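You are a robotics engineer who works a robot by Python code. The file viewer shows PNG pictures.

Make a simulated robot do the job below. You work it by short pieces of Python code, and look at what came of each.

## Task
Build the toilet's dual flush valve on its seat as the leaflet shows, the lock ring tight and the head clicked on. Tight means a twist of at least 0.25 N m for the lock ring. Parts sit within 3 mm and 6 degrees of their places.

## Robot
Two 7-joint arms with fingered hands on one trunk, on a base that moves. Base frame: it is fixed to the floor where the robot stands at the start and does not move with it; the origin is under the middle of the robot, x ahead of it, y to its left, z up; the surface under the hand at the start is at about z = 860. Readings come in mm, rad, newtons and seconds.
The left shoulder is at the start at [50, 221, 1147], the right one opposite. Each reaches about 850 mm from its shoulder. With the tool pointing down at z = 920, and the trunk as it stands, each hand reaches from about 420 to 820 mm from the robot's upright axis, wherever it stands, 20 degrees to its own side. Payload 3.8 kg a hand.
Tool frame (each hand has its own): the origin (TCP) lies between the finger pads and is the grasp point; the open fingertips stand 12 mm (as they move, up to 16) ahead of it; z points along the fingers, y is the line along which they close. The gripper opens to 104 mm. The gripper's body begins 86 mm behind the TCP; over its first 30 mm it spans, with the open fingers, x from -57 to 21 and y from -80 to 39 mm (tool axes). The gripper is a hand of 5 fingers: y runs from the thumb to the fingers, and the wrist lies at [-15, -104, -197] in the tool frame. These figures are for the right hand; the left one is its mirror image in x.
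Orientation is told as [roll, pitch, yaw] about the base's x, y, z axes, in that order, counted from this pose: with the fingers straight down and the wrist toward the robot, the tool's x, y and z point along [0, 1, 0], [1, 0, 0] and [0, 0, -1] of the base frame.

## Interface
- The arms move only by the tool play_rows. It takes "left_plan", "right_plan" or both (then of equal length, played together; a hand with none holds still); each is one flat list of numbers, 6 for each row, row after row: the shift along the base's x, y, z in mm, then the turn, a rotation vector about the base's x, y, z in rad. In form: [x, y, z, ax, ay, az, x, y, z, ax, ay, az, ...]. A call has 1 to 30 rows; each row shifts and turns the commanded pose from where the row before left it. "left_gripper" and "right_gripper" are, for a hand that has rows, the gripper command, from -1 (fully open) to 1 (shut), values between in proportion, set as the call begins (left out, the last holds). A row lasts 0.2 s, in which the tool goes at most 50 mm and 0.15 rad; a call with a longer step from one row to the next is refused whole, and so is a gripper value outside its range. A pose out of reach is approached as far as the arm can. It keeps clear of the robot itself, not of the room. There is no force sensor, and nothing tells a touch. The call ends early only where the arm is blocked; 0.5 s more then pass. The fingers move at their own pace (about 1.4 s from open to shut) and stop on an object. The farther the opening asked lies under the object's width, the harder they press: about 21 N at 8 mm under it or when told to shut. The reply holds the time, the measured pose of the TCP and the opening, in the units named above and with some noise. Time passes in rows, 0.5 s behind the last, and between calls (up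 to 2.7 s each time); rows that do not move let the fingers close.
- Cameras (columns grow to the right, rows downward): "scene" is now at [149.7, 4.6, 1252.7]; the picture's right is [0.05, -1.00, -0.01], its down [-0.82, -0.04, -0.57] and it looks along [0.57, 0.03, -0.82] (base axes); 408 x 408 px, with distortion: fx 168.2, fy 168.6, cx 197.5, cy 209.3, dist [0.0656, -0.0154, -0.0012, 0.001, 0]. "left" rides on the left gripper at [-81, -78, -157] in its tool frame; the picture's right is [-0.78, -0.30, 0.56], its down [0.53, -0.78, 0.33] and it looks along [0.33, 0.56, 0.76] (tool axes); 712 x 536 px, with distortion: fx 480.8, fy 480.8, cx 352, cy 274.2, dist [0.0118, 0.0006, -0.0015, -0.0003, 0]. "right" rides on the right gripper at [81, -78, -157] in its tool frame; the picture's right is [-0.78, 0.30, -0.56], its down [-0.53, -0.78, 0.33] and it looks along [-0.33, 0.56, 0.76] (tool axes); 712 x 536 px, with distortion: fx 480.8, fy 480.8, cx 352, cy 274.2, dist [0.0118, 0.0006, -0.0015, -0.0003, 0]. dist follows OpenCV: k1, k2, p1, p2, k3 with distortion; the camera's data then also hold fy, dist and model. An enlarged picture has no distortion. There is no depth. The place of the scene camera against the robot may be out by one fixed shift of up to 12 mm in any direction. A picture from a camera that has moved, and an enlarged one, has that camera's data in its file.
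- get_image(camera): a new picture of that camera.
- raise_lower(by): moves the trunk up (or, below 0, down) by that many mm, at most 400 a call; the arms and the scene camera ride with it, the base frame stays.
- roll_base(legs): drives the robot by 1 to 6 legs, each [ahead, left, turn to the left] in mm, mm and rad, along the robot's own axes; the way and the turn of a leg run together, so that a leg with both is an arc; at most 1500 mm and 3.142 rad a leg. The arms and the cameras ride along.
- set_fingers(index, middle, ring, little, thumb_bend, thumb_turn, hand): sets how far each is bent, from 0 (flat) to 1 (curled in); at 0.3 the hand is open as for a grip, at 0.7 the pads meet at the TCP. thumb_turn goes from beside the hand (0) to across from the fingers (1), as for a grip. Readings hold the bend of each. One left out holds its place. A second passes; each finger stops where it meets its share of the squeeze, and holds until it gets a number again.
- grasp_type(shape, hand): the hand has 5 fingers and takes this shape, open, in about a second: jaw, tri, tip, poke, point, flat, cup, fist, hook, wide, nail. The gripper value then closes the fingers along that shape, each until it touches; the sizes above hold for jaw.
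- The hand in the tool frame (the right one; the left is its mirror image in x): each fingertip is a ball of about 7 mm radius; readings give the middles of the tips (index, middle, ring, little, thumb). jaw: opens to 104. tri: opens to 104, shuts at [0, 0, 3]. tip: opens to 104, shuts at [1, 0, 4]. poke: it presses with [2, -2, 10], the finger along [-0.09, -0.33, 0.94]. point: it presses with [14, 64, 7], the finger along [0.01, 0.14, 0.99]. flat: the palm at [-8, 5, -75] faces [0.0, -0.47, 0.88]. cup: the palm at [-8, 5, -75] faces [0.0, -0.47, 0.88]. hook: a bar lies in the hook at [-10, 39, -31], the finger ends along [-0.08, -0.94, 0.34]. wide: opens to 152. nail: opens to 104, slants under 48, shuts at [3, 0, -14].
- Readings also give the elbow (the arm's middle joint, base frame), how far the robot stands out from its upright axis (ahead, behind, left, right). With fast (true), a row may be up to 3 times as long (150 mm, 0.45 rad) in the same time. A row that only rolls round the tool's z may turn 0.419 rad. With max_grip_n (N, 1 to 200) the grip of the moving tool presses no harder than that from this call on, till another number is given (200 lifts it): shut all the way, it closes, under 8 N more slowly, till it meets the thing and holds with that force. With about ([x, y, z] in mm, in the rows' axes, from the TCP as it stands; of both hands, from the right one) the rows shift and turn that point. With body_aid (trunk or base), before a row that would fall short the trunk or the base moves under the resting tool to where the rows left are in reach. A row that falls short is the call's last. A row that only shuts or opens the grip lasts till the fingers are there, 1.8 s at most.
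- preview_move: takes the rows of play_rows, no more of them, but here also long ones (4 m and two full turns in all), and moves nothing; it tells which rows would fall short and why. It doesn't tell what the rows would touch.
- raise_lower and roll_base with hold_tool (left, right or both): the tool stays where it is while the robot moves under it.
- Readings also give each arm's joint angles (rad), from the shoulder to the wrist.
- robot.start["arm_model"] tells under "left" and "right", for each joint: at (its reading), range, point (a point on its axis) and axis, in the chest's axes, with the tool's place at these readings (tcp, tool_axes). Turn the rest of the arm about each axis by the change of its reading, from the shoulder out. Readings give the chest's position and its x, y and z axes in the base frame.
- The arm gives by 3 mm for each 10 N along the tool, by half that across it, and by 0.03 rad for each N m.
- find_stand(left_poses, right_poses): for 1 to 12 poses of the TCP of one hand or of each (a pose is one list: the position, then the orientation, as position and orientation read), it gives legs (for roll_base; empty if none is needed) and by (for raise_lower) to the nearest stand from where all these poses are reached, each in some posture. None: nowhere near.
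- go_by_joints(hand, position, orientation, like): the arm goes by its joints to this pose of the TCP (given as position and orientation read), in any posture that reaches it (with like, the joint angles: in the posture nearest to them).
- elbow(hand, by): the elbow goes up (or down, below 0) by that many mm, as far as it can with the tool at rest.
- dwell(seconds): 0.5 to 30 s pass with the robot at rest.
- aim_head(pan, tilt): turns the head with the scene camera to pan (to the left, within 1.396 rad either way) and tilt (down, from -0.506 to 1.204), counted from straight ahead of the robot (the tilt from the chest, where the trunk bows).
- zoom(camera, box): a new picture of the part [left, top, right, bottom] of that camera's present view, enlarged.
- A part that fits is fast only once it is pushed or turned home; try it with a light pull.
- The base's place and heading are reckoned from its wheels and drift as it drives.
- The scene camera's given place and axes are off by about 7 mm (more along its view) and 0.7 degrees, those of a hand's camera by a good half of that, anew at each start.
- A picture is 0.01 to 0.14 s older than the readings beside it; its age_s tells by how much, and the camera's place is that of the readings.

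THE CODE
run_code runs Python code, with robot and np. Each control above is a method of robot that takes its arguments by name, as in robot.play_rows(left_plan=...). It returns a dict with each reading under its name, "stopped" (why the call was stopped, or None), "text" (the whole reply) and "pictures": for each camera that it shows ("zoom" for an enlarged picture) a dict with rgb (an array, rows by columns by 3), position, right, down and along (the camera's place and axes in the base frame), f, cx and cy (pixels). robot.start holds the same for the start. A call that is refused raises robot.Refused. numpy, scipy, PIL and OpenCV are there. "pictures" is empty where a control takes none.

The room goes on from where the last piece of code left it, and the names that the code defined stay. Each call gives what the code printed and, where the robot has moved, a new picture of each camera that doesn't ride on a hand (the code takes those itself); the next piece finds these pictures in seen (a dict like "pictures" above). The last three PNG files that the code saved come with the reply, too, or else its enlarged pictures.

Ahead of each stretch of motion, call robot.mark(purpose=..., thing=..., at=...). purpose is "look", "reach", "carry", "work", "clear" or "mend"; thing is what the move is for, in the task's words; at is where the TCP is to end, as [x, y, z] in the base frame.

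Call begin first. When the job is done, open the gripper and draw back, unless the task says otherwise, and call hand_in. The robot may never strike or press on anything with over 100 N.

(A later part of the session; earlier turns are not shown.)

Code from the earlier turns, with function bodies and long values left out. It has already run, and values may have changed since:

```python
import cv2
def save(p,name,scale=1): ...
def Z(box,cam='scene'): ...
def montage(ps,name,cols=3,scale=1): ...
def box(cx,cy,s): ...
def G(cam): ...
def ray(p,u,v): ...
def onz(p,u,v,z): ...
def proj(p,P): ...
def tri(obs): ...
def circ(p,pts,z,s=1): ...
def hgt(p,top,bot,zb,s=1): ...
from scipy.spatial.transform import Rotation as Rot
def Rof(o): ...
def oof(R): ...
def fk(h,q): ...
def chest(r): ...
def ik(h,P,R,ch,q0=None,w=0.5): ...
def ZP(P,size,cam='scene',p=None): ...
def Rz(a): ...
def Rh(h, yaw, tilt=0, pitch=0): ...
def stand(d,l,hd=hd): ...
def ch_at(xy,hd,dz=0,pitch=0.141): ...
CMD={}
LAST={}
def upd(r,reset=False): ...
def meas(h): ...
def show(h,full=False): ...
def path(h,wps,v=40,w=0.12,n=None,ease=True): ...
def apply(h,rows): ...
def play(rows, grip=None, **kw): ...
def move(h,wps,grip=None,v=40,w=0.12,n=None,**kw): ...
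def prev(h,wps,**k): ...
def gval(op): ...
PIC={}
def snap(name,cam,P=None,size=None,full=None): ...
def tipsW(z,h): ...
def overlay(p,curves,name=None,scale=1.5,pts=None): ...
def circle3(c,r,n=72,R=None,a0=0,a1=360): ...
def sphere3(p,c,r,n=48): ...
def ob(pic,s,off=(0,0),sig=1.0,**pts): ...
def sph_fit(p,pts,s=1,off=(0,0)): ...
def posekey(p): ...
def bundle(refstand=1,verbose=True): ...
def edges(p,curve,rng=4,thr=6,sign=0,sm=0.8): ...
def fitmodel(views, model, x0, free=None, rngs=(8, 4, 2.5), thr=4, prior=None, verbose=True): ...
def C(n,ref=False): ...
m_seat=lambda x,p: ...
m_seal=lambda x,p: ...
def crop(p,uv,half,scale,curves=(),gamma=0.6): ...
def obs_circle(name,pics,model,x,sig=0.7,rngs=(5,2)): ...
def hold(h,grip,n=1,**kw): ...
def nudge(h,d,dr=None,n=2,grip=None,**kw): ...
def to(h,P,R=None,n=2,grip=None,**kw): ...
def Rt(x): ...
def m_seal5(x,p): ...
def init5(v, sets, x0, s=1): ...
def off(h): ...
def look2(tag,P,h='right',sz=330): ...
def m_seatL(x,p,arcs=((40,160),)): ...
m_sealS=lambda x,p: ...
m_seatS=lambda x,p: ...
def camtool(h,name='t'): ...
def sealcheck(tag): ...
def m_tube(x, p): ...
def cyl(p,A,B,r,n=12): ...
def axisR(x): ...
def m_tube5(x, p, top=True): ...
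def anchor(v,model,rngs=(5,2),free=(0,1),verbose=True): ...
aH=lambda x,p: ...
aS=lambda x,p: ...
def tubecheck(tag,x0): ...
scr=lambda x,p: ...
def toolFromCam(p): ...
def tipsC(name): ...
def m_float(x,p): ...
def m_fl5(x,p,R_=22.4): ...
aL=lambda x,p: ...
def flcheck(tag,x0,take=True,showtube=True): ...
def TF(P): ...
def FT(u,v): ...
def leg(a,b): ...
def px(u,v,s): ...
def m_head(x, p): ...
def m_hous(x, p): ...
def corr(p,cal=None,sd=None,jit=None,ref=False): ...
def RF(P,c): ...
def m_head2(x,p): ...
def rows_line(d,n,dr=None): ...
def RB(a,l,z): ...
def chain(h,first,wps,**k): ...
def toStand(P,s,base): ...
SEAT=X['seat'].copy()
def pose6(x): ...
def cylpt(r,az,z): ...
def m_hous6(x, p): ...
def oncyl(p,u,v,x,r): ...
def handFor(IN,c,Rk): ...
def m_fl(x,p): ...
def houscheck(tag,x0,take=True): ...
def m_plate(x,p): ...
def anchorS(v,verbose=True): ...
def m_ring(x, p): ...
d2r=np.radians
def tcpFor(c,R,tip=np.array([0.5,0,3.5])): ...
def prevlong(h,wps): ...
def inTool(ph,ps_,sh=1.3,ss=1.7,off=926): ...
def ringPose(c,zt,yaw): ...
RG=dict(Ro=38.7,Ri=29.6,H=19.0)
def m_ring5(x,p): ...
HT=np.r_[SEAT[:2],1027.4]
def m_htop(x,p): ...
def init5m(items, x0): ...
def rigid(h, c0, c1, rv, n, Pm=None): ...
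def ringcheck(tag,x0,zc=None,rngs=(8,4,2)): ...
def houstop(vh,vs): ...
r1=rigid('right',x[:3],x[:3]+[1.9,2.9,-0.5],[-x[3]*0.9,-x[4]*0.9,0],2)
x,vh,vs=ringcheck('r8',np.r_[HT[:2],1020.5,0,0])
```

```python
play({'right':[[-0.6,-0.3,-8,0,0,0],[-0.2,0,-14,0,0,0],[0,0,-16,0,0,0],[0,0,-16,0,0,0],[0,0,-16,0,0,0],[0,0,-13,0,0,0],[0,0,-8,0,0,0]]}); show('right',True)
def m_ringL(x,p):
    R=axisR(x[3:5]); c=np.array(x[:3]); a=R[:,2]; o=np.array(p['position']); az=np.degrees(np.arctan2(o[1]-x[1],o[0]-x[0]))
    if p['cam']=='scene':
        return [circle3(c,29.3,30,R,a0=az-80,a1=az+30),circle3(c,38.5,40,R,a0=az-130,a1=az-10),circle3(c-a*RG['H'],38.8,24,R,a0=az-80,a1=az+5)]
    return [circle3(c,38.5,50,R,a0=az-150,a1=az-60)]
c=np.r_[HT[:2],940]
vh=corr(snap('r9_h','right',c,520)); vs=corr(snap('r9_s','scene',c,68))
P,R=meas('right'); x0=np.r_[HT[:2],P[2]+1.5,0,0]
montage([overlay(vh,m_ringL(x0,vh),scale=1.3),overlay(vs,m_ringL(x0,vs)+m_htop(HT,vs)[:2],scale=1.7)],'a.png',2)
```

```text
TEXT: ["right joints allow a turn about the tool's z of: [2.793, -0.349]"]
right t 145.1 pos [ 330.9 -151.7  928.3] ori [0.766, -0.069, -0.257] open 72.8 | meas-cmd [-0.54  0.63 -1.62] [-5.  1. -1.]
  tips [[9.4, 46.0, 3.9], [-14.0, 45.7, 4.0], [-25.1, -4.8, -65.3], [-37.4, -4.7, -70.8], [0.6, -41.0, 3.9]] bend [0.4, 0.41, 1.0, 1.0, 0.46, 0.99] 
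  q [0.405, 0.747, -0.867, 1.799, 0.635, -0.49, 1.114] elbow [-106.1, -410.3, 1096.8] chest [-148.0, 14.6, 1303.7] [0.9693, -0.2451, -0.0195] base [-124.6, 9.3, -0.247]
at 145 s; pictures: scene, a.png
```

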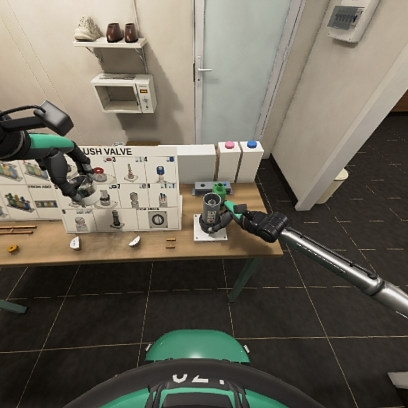

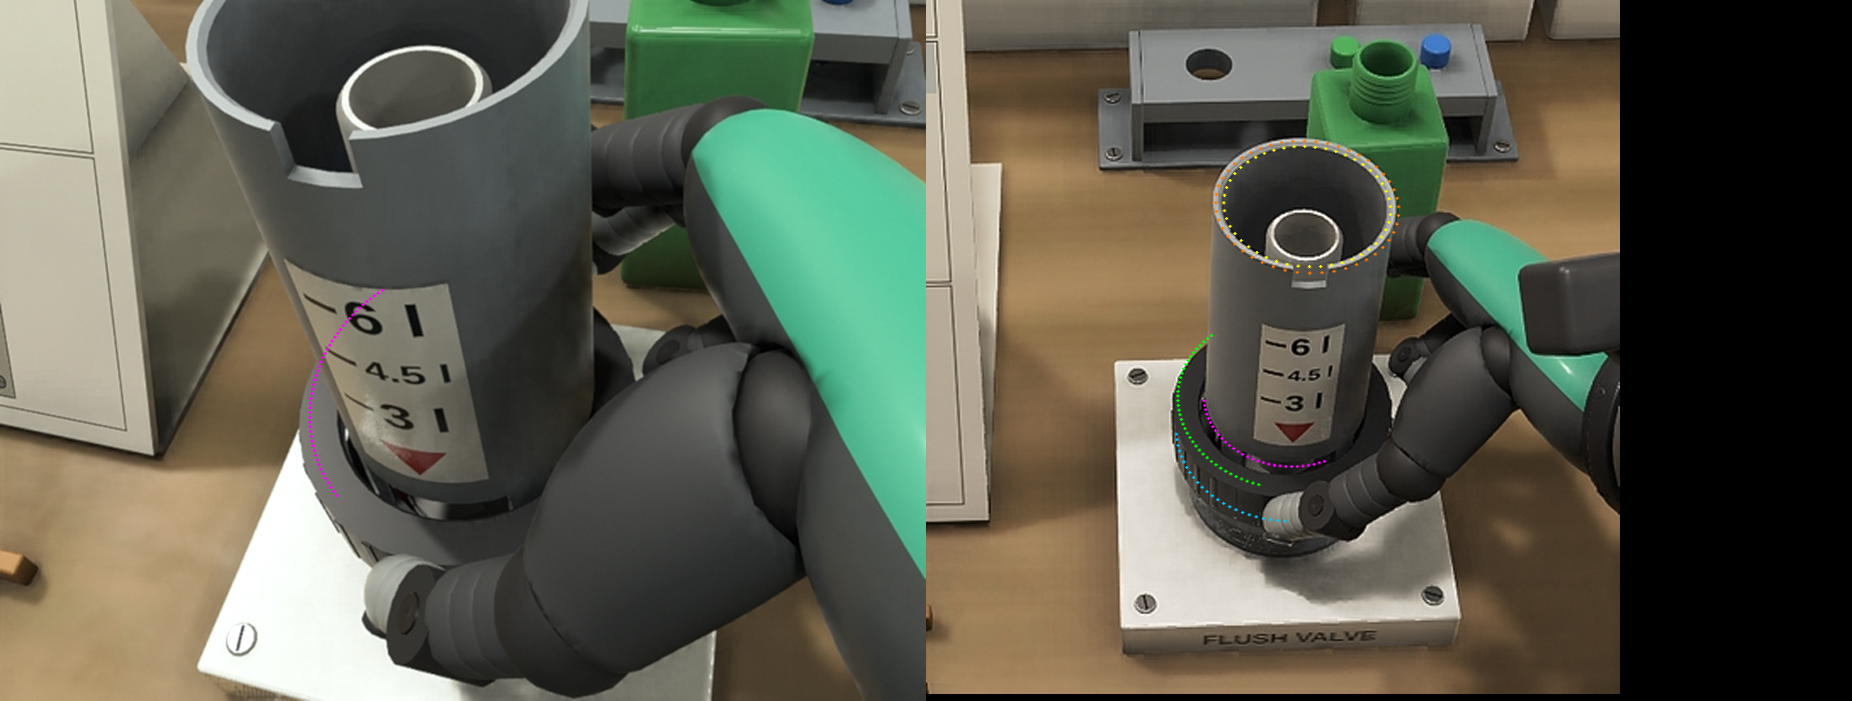

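```python
def m_ringL(x,p):
    R=axisR(x[3:5]); c=np.array(x[:3]); a=R[:,2]; o=np.array(p['position']); az=np.degrees(np.arctan2(o[1]-x[1],o[0]-x[0]))
    if p['cam']=='scene':
        return [circle3(c,29.3,30,R,a0=az-80,a1=az+60),circle3(c,38.5,24,R,a0=az-125,a1=az-90),circle3(c,38.5,16,R,a0=az+90,a1=az+120),circle3(c-a*RG['H'],38.8,24,R,a0=az-80,a1=az-5)]
    return [circle3(c,38.5,30,R,a0=az-120,a1=az-75),circle3(c,29.3,30,R,a0=az-80,a1=az+10)]
x=fitmodel([vh,vs],m_ringL,x0+[-0.5,1.3,0,0,0],rngs=(6,3,2),prior=[3,3,3,0.03,0.03]); print(x[:2]-HT[:2],np.degrees(x[3:]))
montage([overlay(vh,m_ringL(x,vh),scale=1.3),overlay(vs,m_ringL(x,vs),scale=1.7)],'a.png',2)
a=fitmodel([vs],lambda x,p:m_htop(x,p)[:2],HT,free=[0,1],rngs=(3,2)); print(a-HT)
a=fitmodel([C('E_s_hous1')],lambda x,p:m_htop(x,p)[:2],HT,free=[0,1],rngs=(3,2)); print(a-HT)
```

```text
fit [ 332.26 -150.25  929.08   -0.04    0.03] n 153 med 0.42
[-2.01  2.82] [-2.57  1.75]
fit [ 335.31 -152.49 1027.4 ] n 91 med 0.39
[1.04 0.58 0.  ]
fit [ 336.04 -152.87 1027.4 ] n 89 med 0.35
[1.77 0.2  0.  ]
at 145 s; pictures: a.png
```

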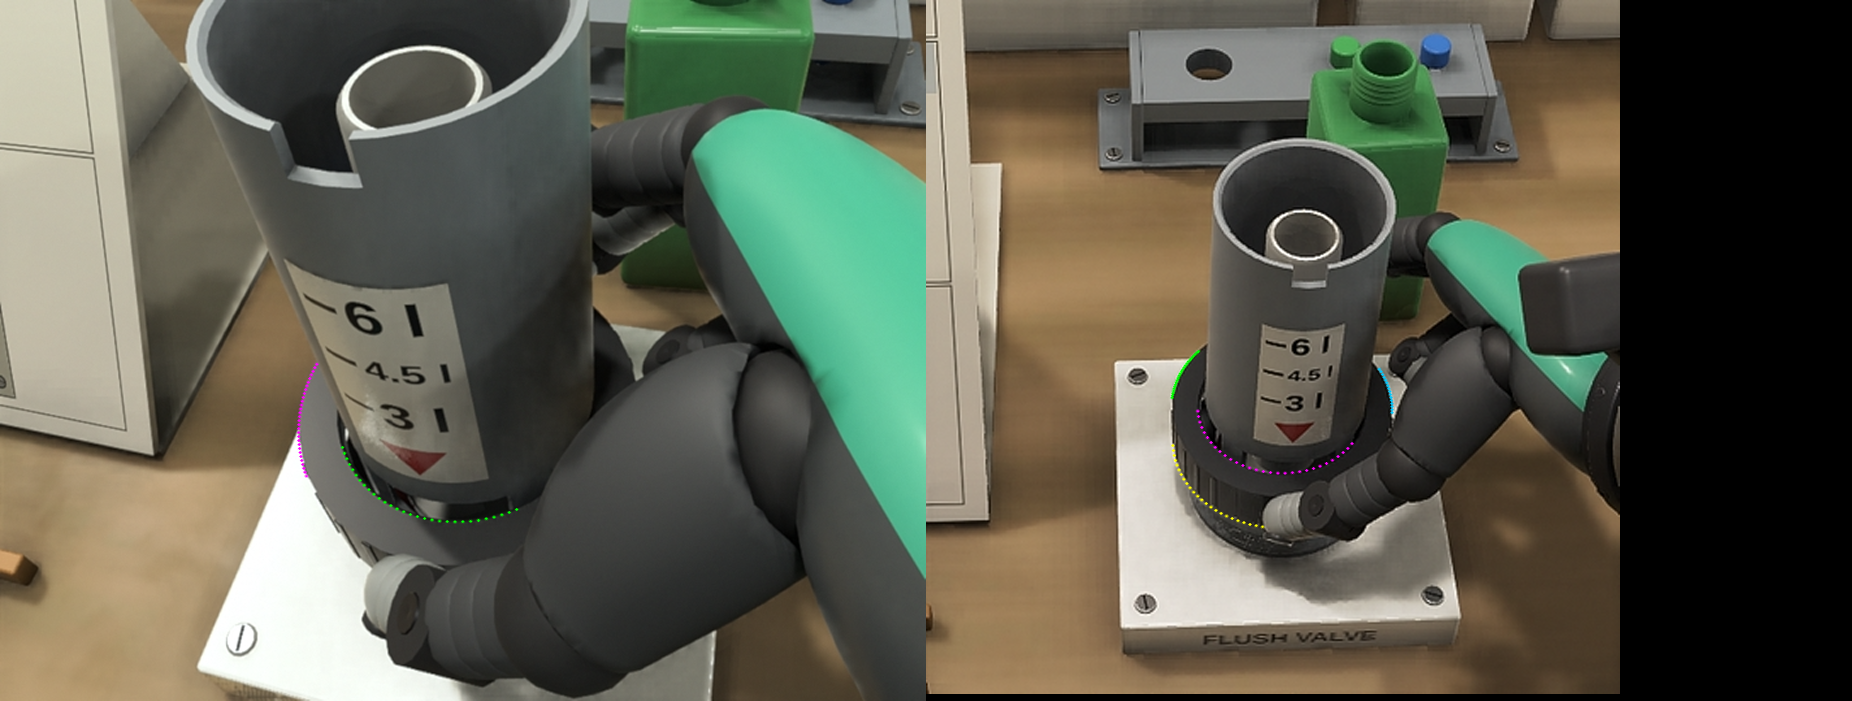

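```python
play({'right':[[1.5,-1.7,-1,0.015,-0.01,0],[0,0,-3,0,0,0],[0,0,-4,0,0,0],[0,0,-4,0,0,0],[0,0,-3,0,0,0]]}); show('right',True)
def ringL(tag,x0):
    c=np.r_[HT[:2],925]
    vh=corr(snap(tag+'_h','right',c,440)); vs=corr(snap(tag+'_s','scene',c,56))
    x=fitmodel([vh,vs],m_ringL,x0,rngs=(6,3,2),prior=[3,3,3,0.03,0.03]); print(x[:2]-HT[:2],np.degrees(x[3:]))
    montage([overlay(vh,m_ringL(x,vh),scale=1.3),overlay(vs,m_ringL(x,vs),scale=1.7)],'a.png',2)
    return x,vh,vs
x,vh,vs=ringL('r10',np.r_[HT[:2]+[-0.5,1],meas('right')[0][2]+0.8,0,0])
```

```text
TEXT: ["right joints allow a turn about the tool's z of: [2.967, -0.175]"]
right t 146.4 pos [ 331.5 -154.1  914.2] ori [0.788, -0.079, -0.259] open 73.8 | meas-cmd [-1.44 -0.07 -0.72] [-1. -4. -1.]
  tips [[9.4, 46.0, 3.9], [-12.0, 42.8, 4.2], [-25.1, -4.8, -65.3], [-37.4, -4.7, -70.8], [1.0, -42.3, 2.1]] bend [0.4, 0.42, 1.0, 1.0, 0.46, 0.99] 
  q [0.403, 0.742, -0.885, 1.752, 0.665, -0.424, 1.084] elbow [-108.3, -412.6, 1096.9] chest [-151.2, 14.2, 1303.6] [0.9693, -0.2452, -0.0186] base [-124.7, 9.3, -0.247]
fit [ 333.88 -152.21  917.68   -0.02    0.01] n 144 med 0.29
[-0.39  0.86] [-1.1   0.49]
at 146 s; pictures: scene, a.png
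```

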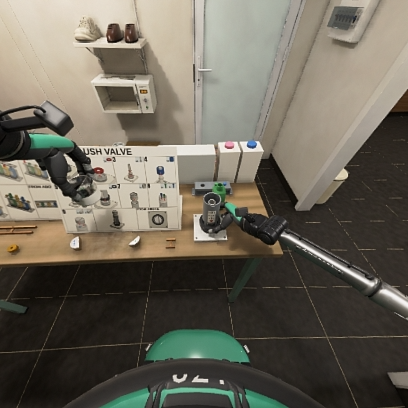

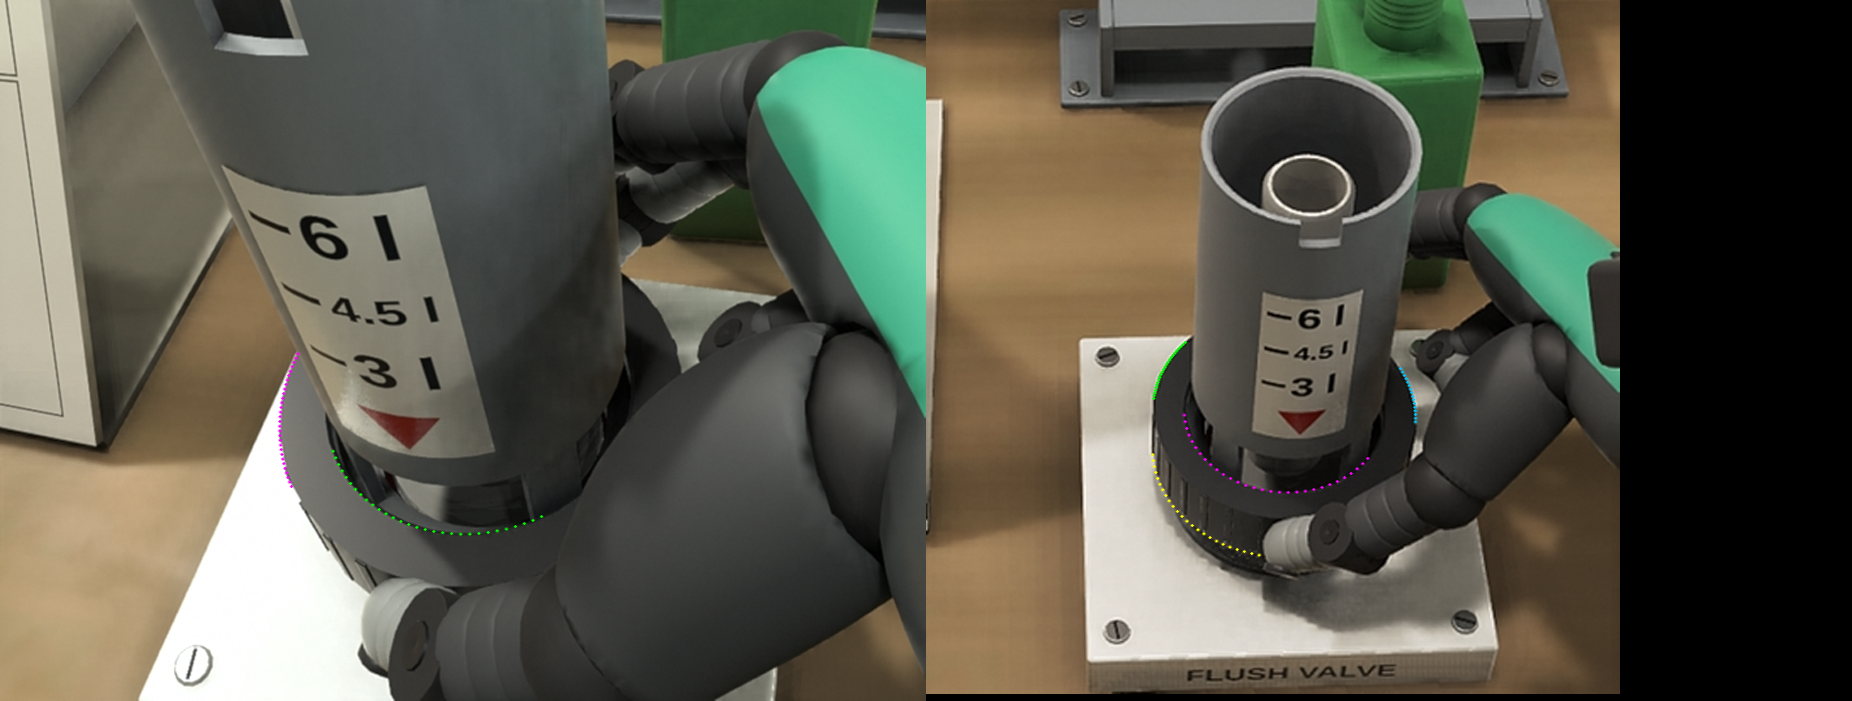

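```python
robot.mark(purpose='work',thing='the black lock ring',at=[334,-155,911])
hold('right',gval(94))
x,vh,vs=ringL('r11',x)
save(snap('t','scene',SEAT+[-20,4,0],36),'b.png',2.2)
```

```text
TEXT: ["right joints allow a turn about the tool's z of: [2.967, -0.175]"]
right t 148.0 pos [ 332.6 -154.9  913.2] ori [0.784, -0.08, -0.258] open 92.6 | meas-cmd [-0.34 -0.87 -1.72] [-5. -4. -1.]
  tips [[8.9, 52.8, 4.6], [-9.1, 53.8, 3.9], [-25.2, -6.8, -56.6], [-35.8, -7.4, -62.7], [-0.1, -54.7, 3.3]] bend [0.34, 0.34, 0.96, 0.97, 0.35, 0.98] 
  q [0.401, 0.738, -0.885, 1.747, 0.658, -0.422, 1.084] elbow [-108.8, -411.6, 1095.1] chest [-150.0, 14.2, 1304.1] [0.9693, -0.2451, -0.0194] base [-124.6, 9.4, -0.247]
fit [ 333.72 -152.24  917.9    -0.02    0.01] n 149 med 0.33
[-0.54  0.83] [-1.39  0.39]
at 148 s; pictures: scene, a.png, b.png
```

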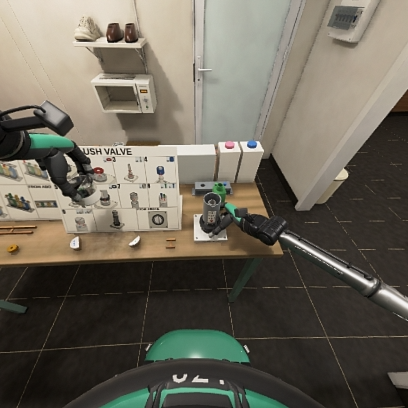

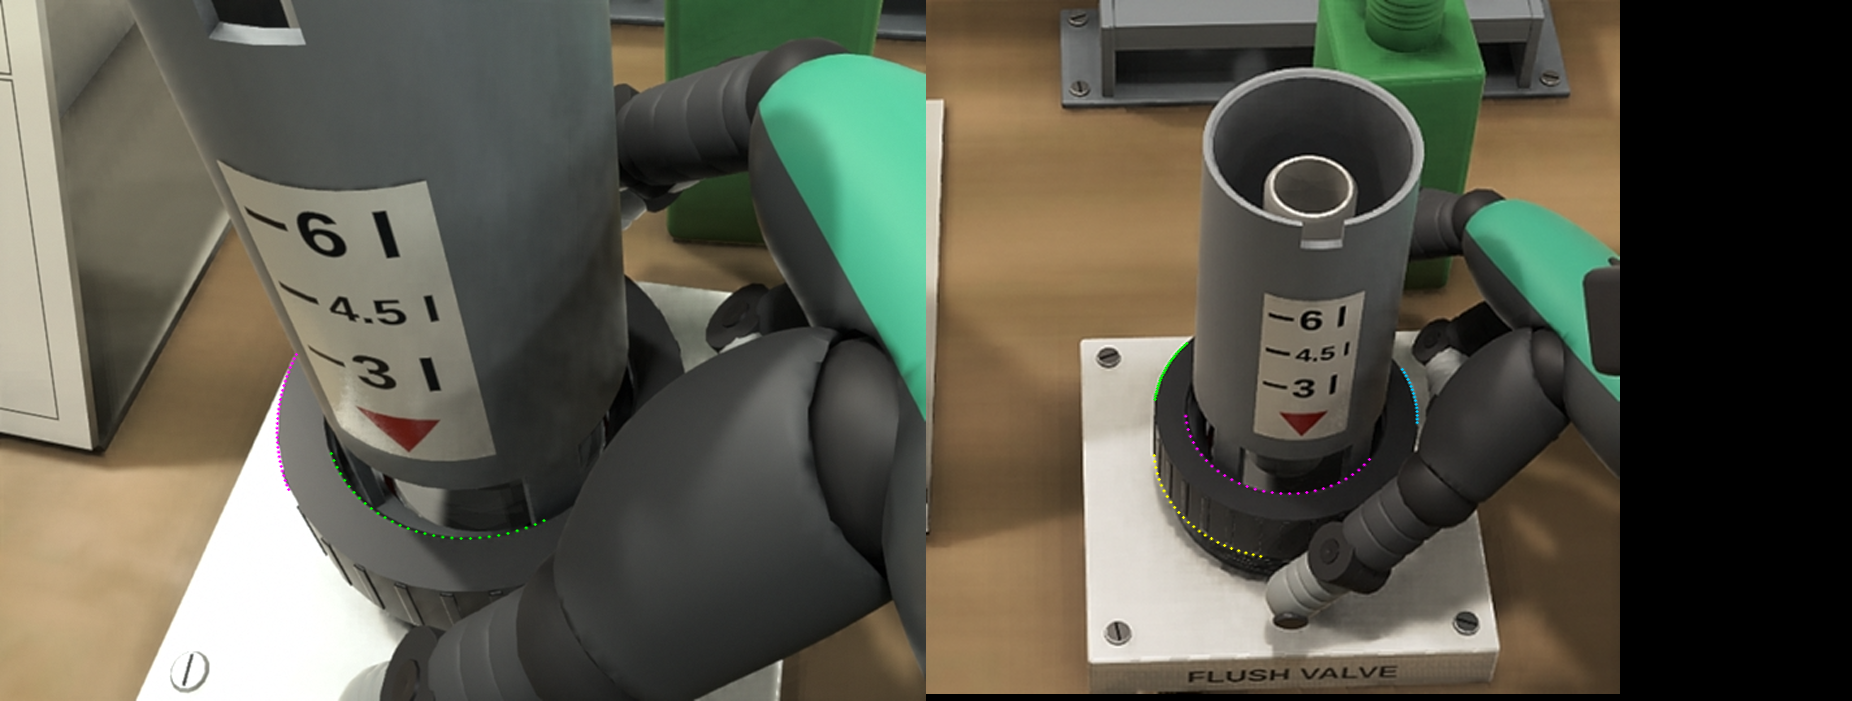

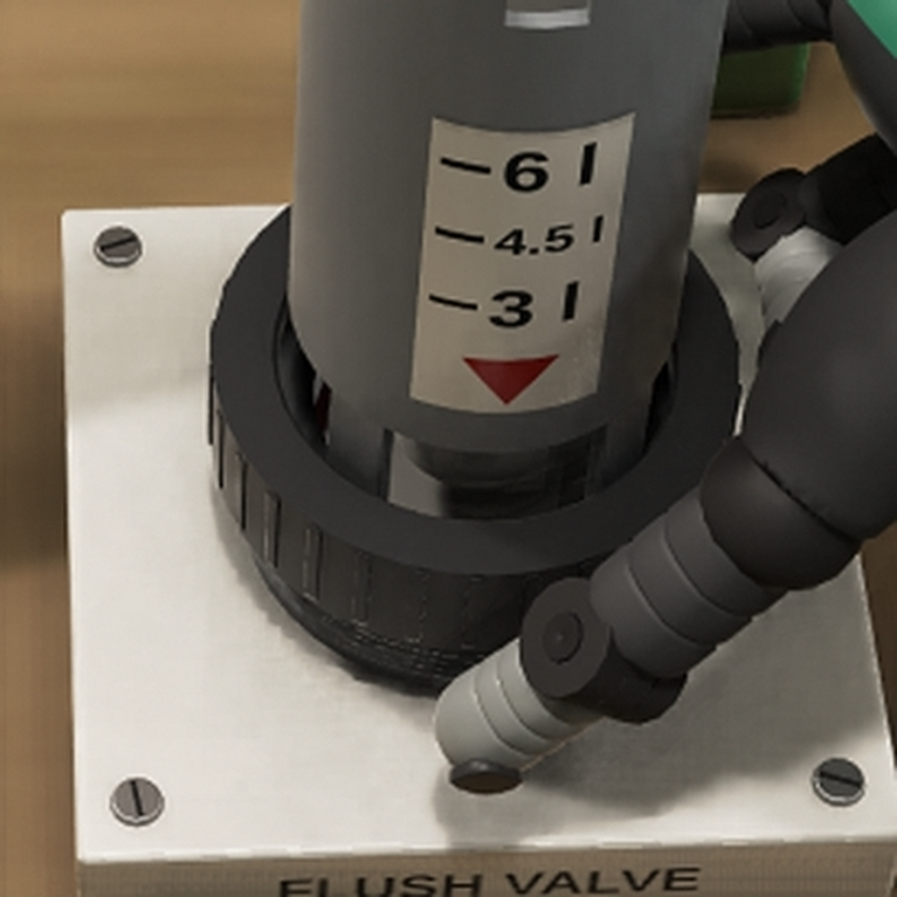

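```python
AX=np.array([334.2,-152.8]); OFFR=np.array([-0.5,-0.4,-1.7])
def ringRows(a0,a1,z0,z1,w=0.14):
    n=int(np.ceil(abs(d2r(a1-a0))/w))+1
    sp=np.ones(n); sp[0]=0.55; sp[-1]=0.45; s=np.cumsum(sp)/sp.sum()
    P,R=CMD['right']; rows=[]
    for k in s:
        Pk,Rk=ringPose(AX,z0+(z1-z0)*k,d2r(a0+(a1-a0)*k)); Pk=Pk-OFFR
        rows.append(np.r_[Pk-P,Rot.from_matrix(Rk@R.T).as_rotvec()]); P,R=Pk,Rk
    return np.array(rows)
Pg,Rg=ringPose(AX,911,d2r(-3))
move('right',[(Pg-OFFR,Rg)],n=3)
hold('right',gval(62),max_grip_n=10)
snap('r12_s','scene',SEAT+[-20,4,0],36); snap('r12_h','right',np.r_[AX,925],440)
rows=ringRows(-3,-55,911,909.8)
play({'right':rows}); show('right',True)
x,vh,vs=ringL('r13',x)
montage([PIC['r12_s'],snap('r13_s2','scene',SEAT+[-20,4,0],36)],'b.png',2,2)
```

```text
TEXT: ["right joints allow a turn about the tool's z of: [2.793, 0.0]"]
right t 149.0 pos [ 334.6 -154.9  911.9] ori [0.695, -0.002, -0.05] open 91.9 | meas-cmd [ 0.02 -0.3  -0.8 ] [-3. -2.  2.]
TEXT: ["right joints allow a turn about the tool's z of: [2.793, 0.0]"]
right t 150.4 pos [ 334.5 -154.8  912.4] ori [0.695, -0.002, -0.05] open 73.4 | meas-cmd [-0.08 -0.2  -0.3 ] [-3. -2.  2.]
  tips [[9.6, 43.5, 3.7], [-9.2, 42.9, 4.1], [-25.1, -6.6, -61.1], [-35.9, -8.8, -67.5], [-0.1, -43.2, 2.8]] bend [0.42, 0.42, 0.99, 1.0, 0.42, 0.99] 
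  q [0.689, 0.78, -1.127, 1.642, 1.152, -0.476, 0.688] elbow [-63.6, -426.1, 1134.8] chest [-149.9, 14.2, 1304.1] [0.9693, -0.2451, -0.0195] base [-124.6, 9.3, -0.247]
TEXT: ["right joints allow a turn about the tool's z of: [1.396, -6.109]"]
right t 152.6 pos [ 330.7 -154.4  910.5] ori [0.698, -0.005, -0.959] open 69.8 | meas-cmd [-2.2  -0.74 -1.  ] [-4. -3.  1.]
  tips [[7.6, 42.7, 3.8], [-9.2, 42.9, 4.1], [-24.4, -5.2, -64.6], [-35.3, -5.6, -69.8], [0.1, -44.1, 3.2]] bend [0.43, 0.43, 1.0, 1.0, 0.44, 0.99] 
  q [0.155, 0.363, -0.733, 1.88, -0.328, -1.101, 1.864] elbow [-131.6, -309.9, 1027.9] chest [-150.5, 14.1, 1304.5] [0.9693, -0.2451, -0.0188] base [-124.7, 9.3, -0.247]
fit [ 335.22 -151.89  917.87   -0.01   -0.01] n 82 med 0.34
[0.95 1.18] [-0.82 -0.32]
at 153 s; pictures: scene, a.png, b.png
```

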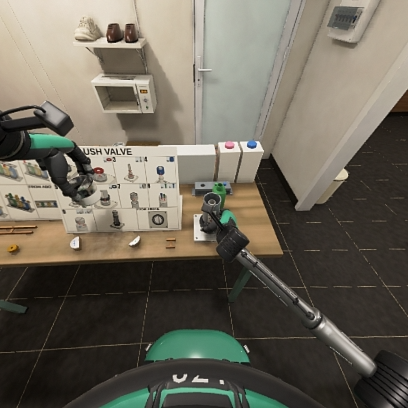

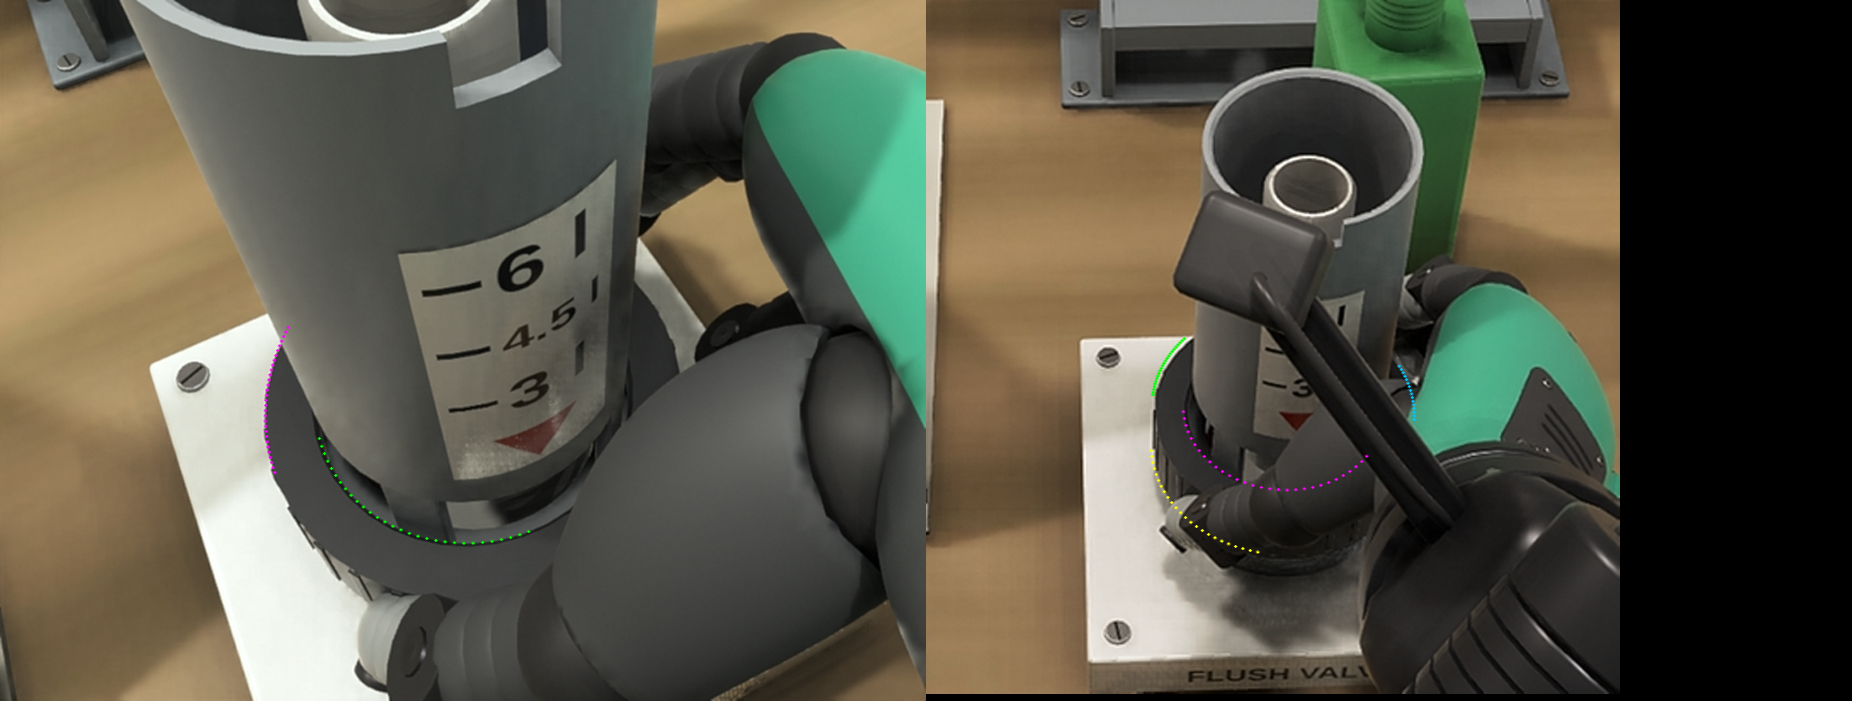

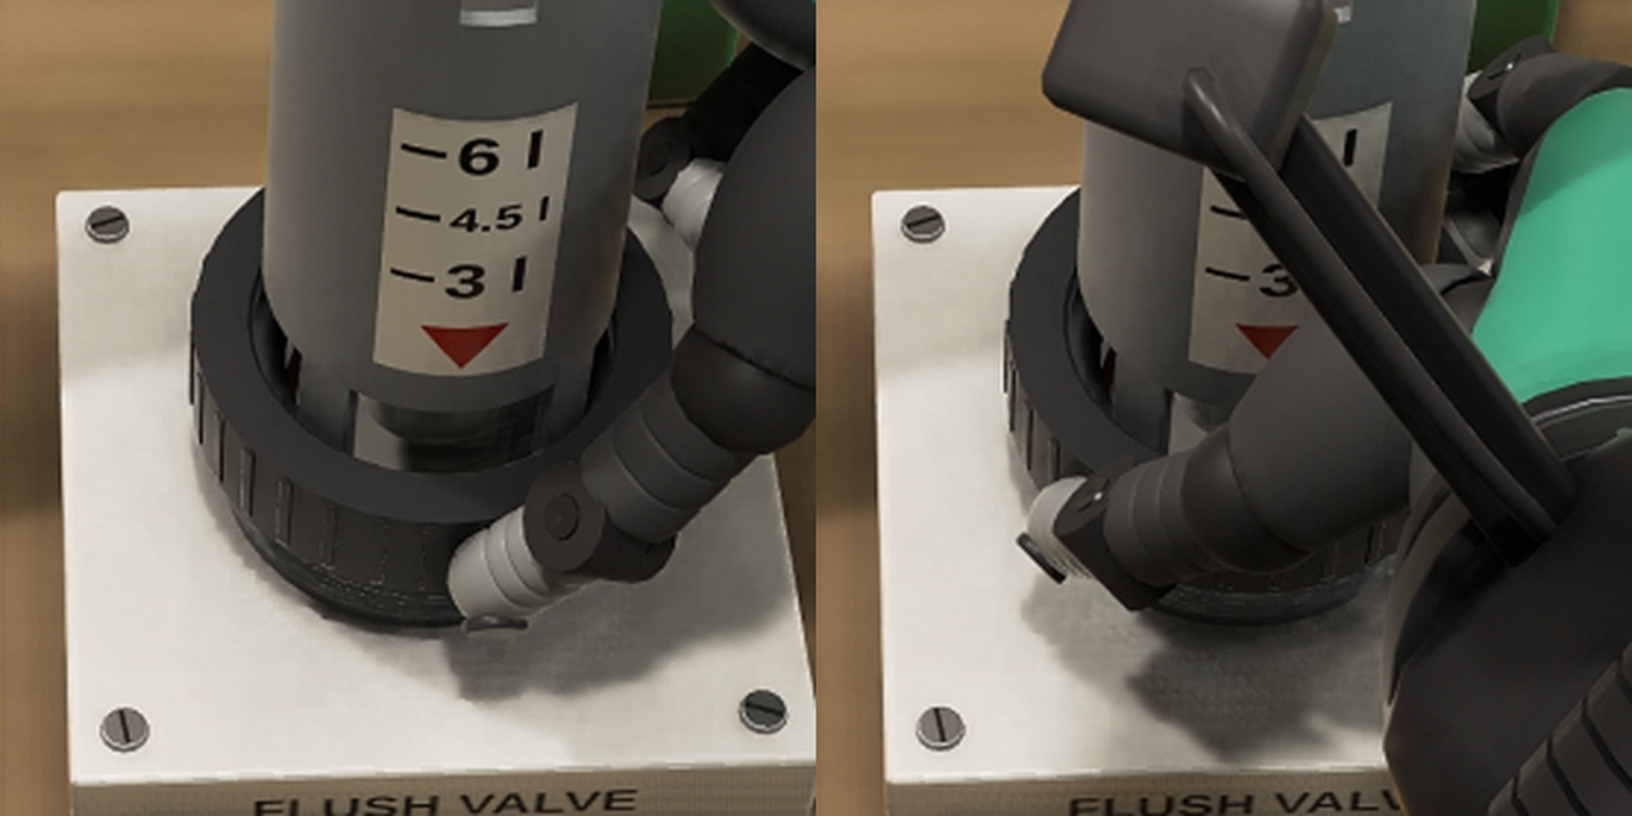

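```python
rows=ringRows(-55,-110,909.8,908.8)
r=robot.preview_move(right_plan=[float(v) for v in rows.ravel()]); print(r['text'].split('\n')[0])
play({'right':rows}); show('right',True)
snap('r14_h','right',np.r_[AX,925],440); snap('r14_s','scene',SEAT+[-20,4,0],36)
montage([overlay(PIC['r14_h'],[],scale=1.3),overlay(PIC['r14_s'],[],scale=1.7)],'a.png',2)
```

```text
every row is in reach
TEXT: ["right joints allow a turn about the tool's z of: [0.349, -3.665]"]
right t 154.6 pos [ 331.1 -151.1  909.6] ori [0.703, -0.003, -1.916] open 69.8 | meas-cmd [-1.53  0.55 -0.9 ] [-4. -4.  4.]
  tips [[8.1, 42.1, 4.8], [-9.5, 41.9, 3.8], [-24.4, -5.2, -64.6], [-35.3, -5.6, -69.8], [0.1, -44.1, 3.2]] bend [0.43, 0.43, 1.0, 1.0, 0.44, 0.99] 
  q [0.389, -0.093, -0.862, 1.381, -0.702, -1.852, 2.588] elbow [-37.2, -194.7, 1043.9] chest [-149.6, 14.4, 1302.6] [0.9693, -0.2451, -0.0192] base [-124.6, 9.4, -0.247]
at 155 s; pictures: scene, a.png
```

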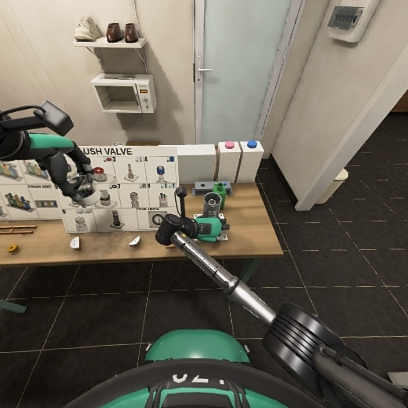

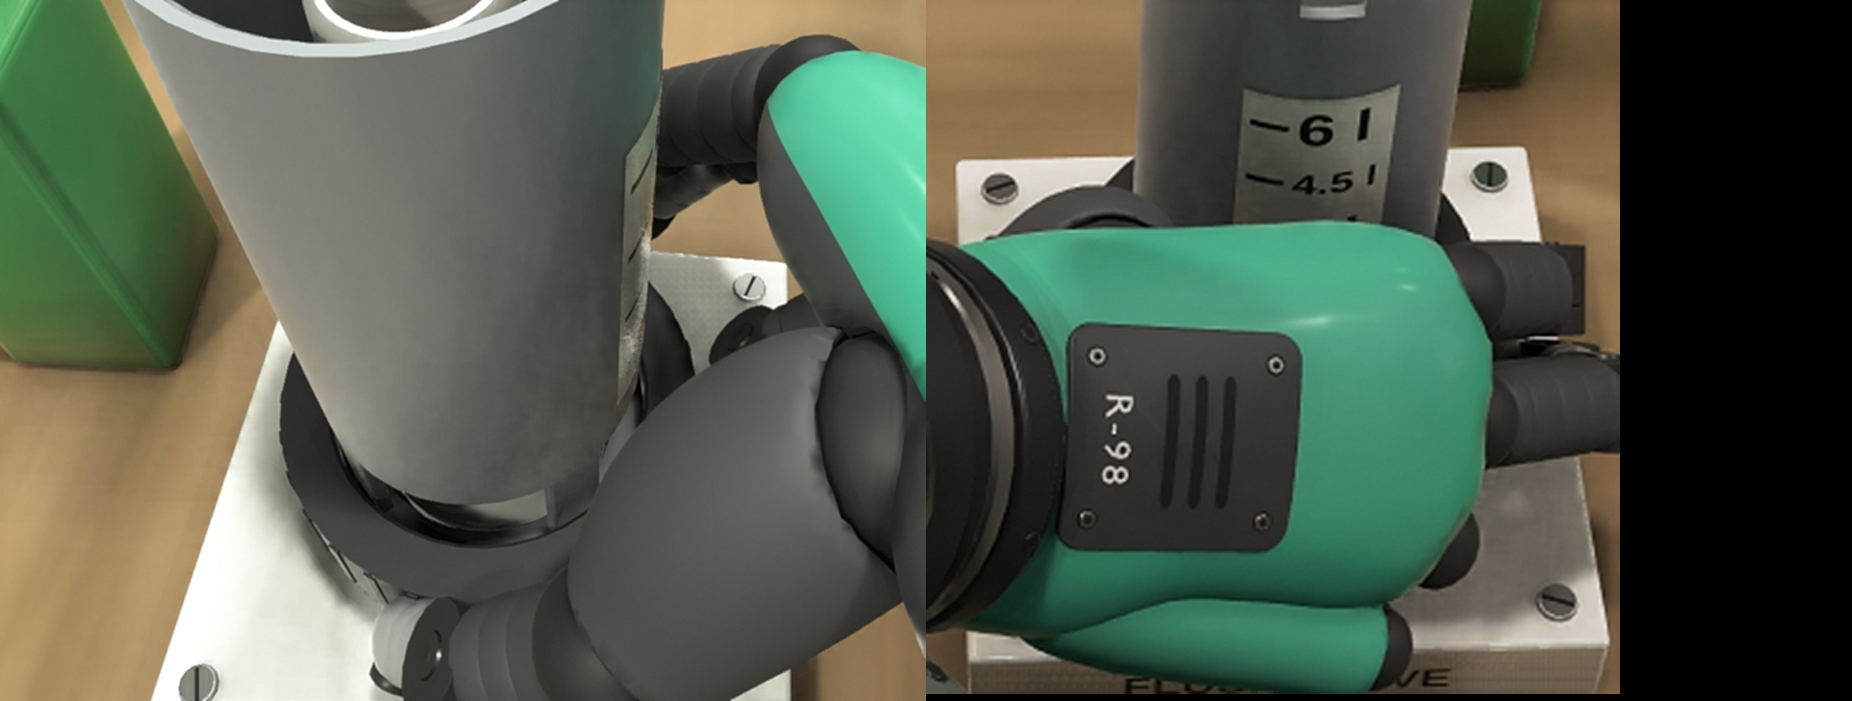

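```python
def back(a0,a1,z0,z1):
    rows=np.r_[np.zeros((2,6)),ringRows(a0,a1,z0,z1)]
    play({'right':rows},{'right':gval(92)}); show('right')
back(-110,0,908.8,910)
def ringH(tag,z0):
    vs=corr(snap(tag,'scene',SEAT+[-20,4,0],36))
    # anchor on the two left screws and the label's triangle, by image shift against the reference picture
    return vs
vs=ringH('r15_s',917)
def shiftTo(ref,img,boxes):
    out=[]
    A=cv2.cvtColor(np.asarray(ref['rgb']).astype(np.uint8),cv2.COLOR_RGB2GRAY).astype(np.float32); B=cv2.cvtColor(np.asarray(img['rgb']).astype(np.uint8),cv2.COLOR_RGB2GRAY).astype(np.float32)
    A=cv2.resize(A,None,fx=4,fy=4,interpolation=cv2.INTER_CUBIC); B=cv2.resize(B,None,fx=4,fy=4,interpolation=cv2.INTER_CUBIC)
    for (u0,v0,u1,v1),m in boxes:
        T=A[v0*4:v1*4,u0*4:u1*4]; S_=B[max(0,(v0-m))*4:(v1+m)*4,max(0,(u0-m))*4:(u1+m)*4]
        res=cv2.matchTemplate(S_,T,cv2.TM_CCOEFF_NORMED); _,mx,_,loc=cv2.minMaxLoc(res)
        out.append((loc[0]/4+max(0,u0-m)-u0,loc[1]/4+max(0,v0-m)-v0,round(mx,2)))
    return out
def ringZ(tag,z0):
    v=C(tag); sh=shiftTo(PIC['r12_s'],PIC[tag],[((40,100,68,126),20),((46,348,80,380),20),((205,158,260,188),20)]); 
    d=np.mean([s[:2] for s in sh[:2]],0)
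    v0=C('r12_s'); q=dict(v0,rgb=v['rgb'],cx=v0['cx']+d[0],cy=v0['cy']+d[1])
    mdl=lambda x,p:[circle3(x,29.3,40,a0=115,a1=195),circle3(x,38.5,30,a0=35,a1=75),circle3(x,38.5,40,a0=115,a1=180)]
    x=fitmodel([q],mdl,np.r_[AXS,z0],free=[1,2],rngs=(7,4,2),verbose=False); print(tag,'ring top',x.round(2),'shifts',sh)
    return x,q,mdl
AXS=np.array([334.0,-152.4])
x0_,q0,mdl=ringZ('r12_s',917.8); x1_,q1,_=ringZ('r15_s',917)
montage([overlay(q0,mdl(x0_,0),scale=2),overlay(q1,mdl(x1_,0),scale=2)],'a.png',2)
```

```text
TEXT: ["right joints allow a turn about the tool's z of: [0.0, 0.0]"]
right t 159.3 pos [ 334.  -155.   908.9] ori [0.695, -0.007, 0.003] open 90.8 | meas-cmd [-0.7 -0.4 -2.8] [-3. -7.  3.]
r12_s ring top [ 334.   -152.66  917.03] shifts [(0.0, 0.0, 1.0), (0.0, 0.0, 1.0), (0.0, 0.0, 1.0)]
r15_s ring top [ 334.   -152.59  916.49] shifts [(-0.25, 0.5, 0.99), (-0.25, 0.25, 0.99), (-0.5, 0.25, 0.99)]
at 159 s; pictures: scene, a.png
```

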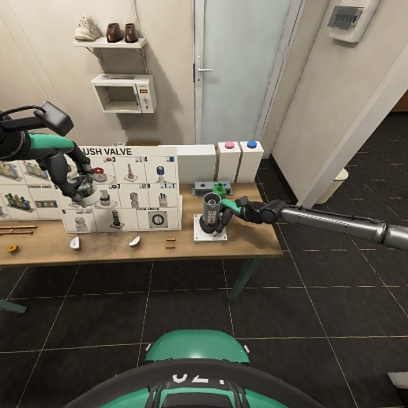

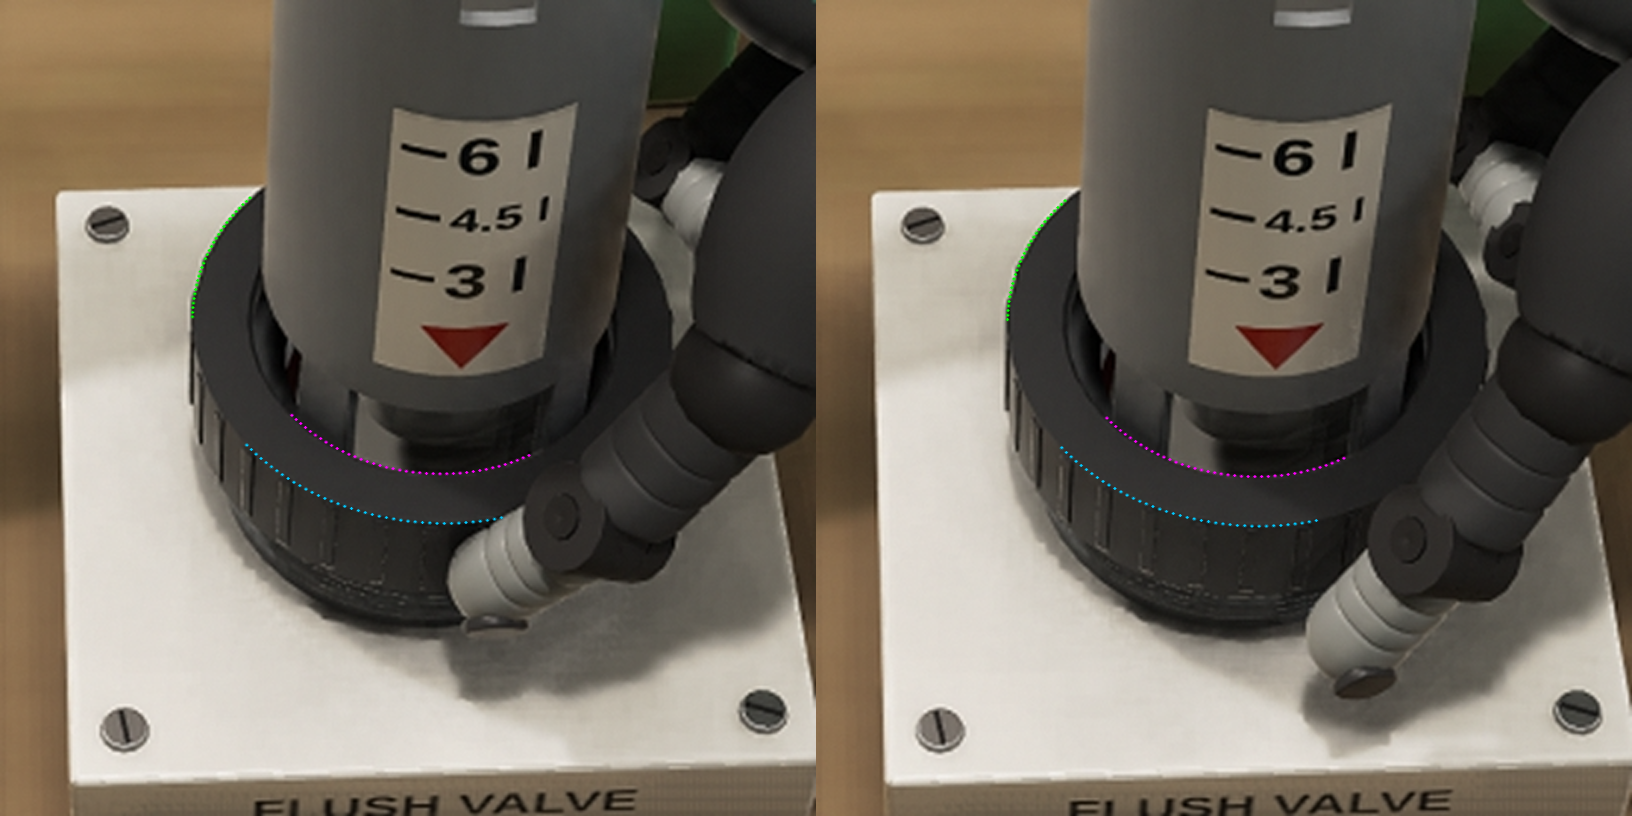

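```python
LOG=[]
def stroke(k,zt,a0=0,a1=-110,N=10):
    play({'right':np.r_[np.zeros((3,6)),ringRows(a0,a1,zt,zt-0.6)]},{'right':gval(60)},max_grip_n=N); show('right',True)
    P,R=meas('right'); dev=1000*Rot.from_matrix(R@CMD['right'][1].T).as_rotvec()
    snap(f'st{k}_h','right',np.r_[AX,910],300); LOG.append((k,dev[2].round(1),LAST['right_fingertips'][0],LAST['right_fingertips'][1],LAST['right_fingertips'][4]))
snap('st2_0','right',np.r_[AX,910],300)
stroke(2,910)
montage([PIC['st2_0'],PIC['st2_h']],'a.png',2,1.2)
```

```text
TEXT: ["right joints allow a turn about the tool's z of: [0.524, -3.665]"]
right t 164.1 pos [ 331.8 -150.9  909.5] ori [0.698, 0.003, -1.922] open 71.7 | meas-cmd [-0.83  0.75 -1.6 ] [ 3. -1. -2.]
  tips [[8.0, 42.9, 4.1], [-9.0, 42.6, 4.7], [-25.3, -3.9, -65.2], [-37.2, -5.4, -70.9], [-0.5, -42.6, 2.6]] bend [0.42, 0.43, 1.0, 1.0, 0.43, 0.99] 
  q [0.452, -0.049, -0.941, 1.377, -0.588, -1.897, 2.648] elbow [-21.5, -207.7, 1046.8] chest [-149.7, 13.4, 1303.9] [0.9693, -0.2451, -0.0193] base [-124.6, 9.3, -0.247]
at 164 s; pictures: scene, a.png
```

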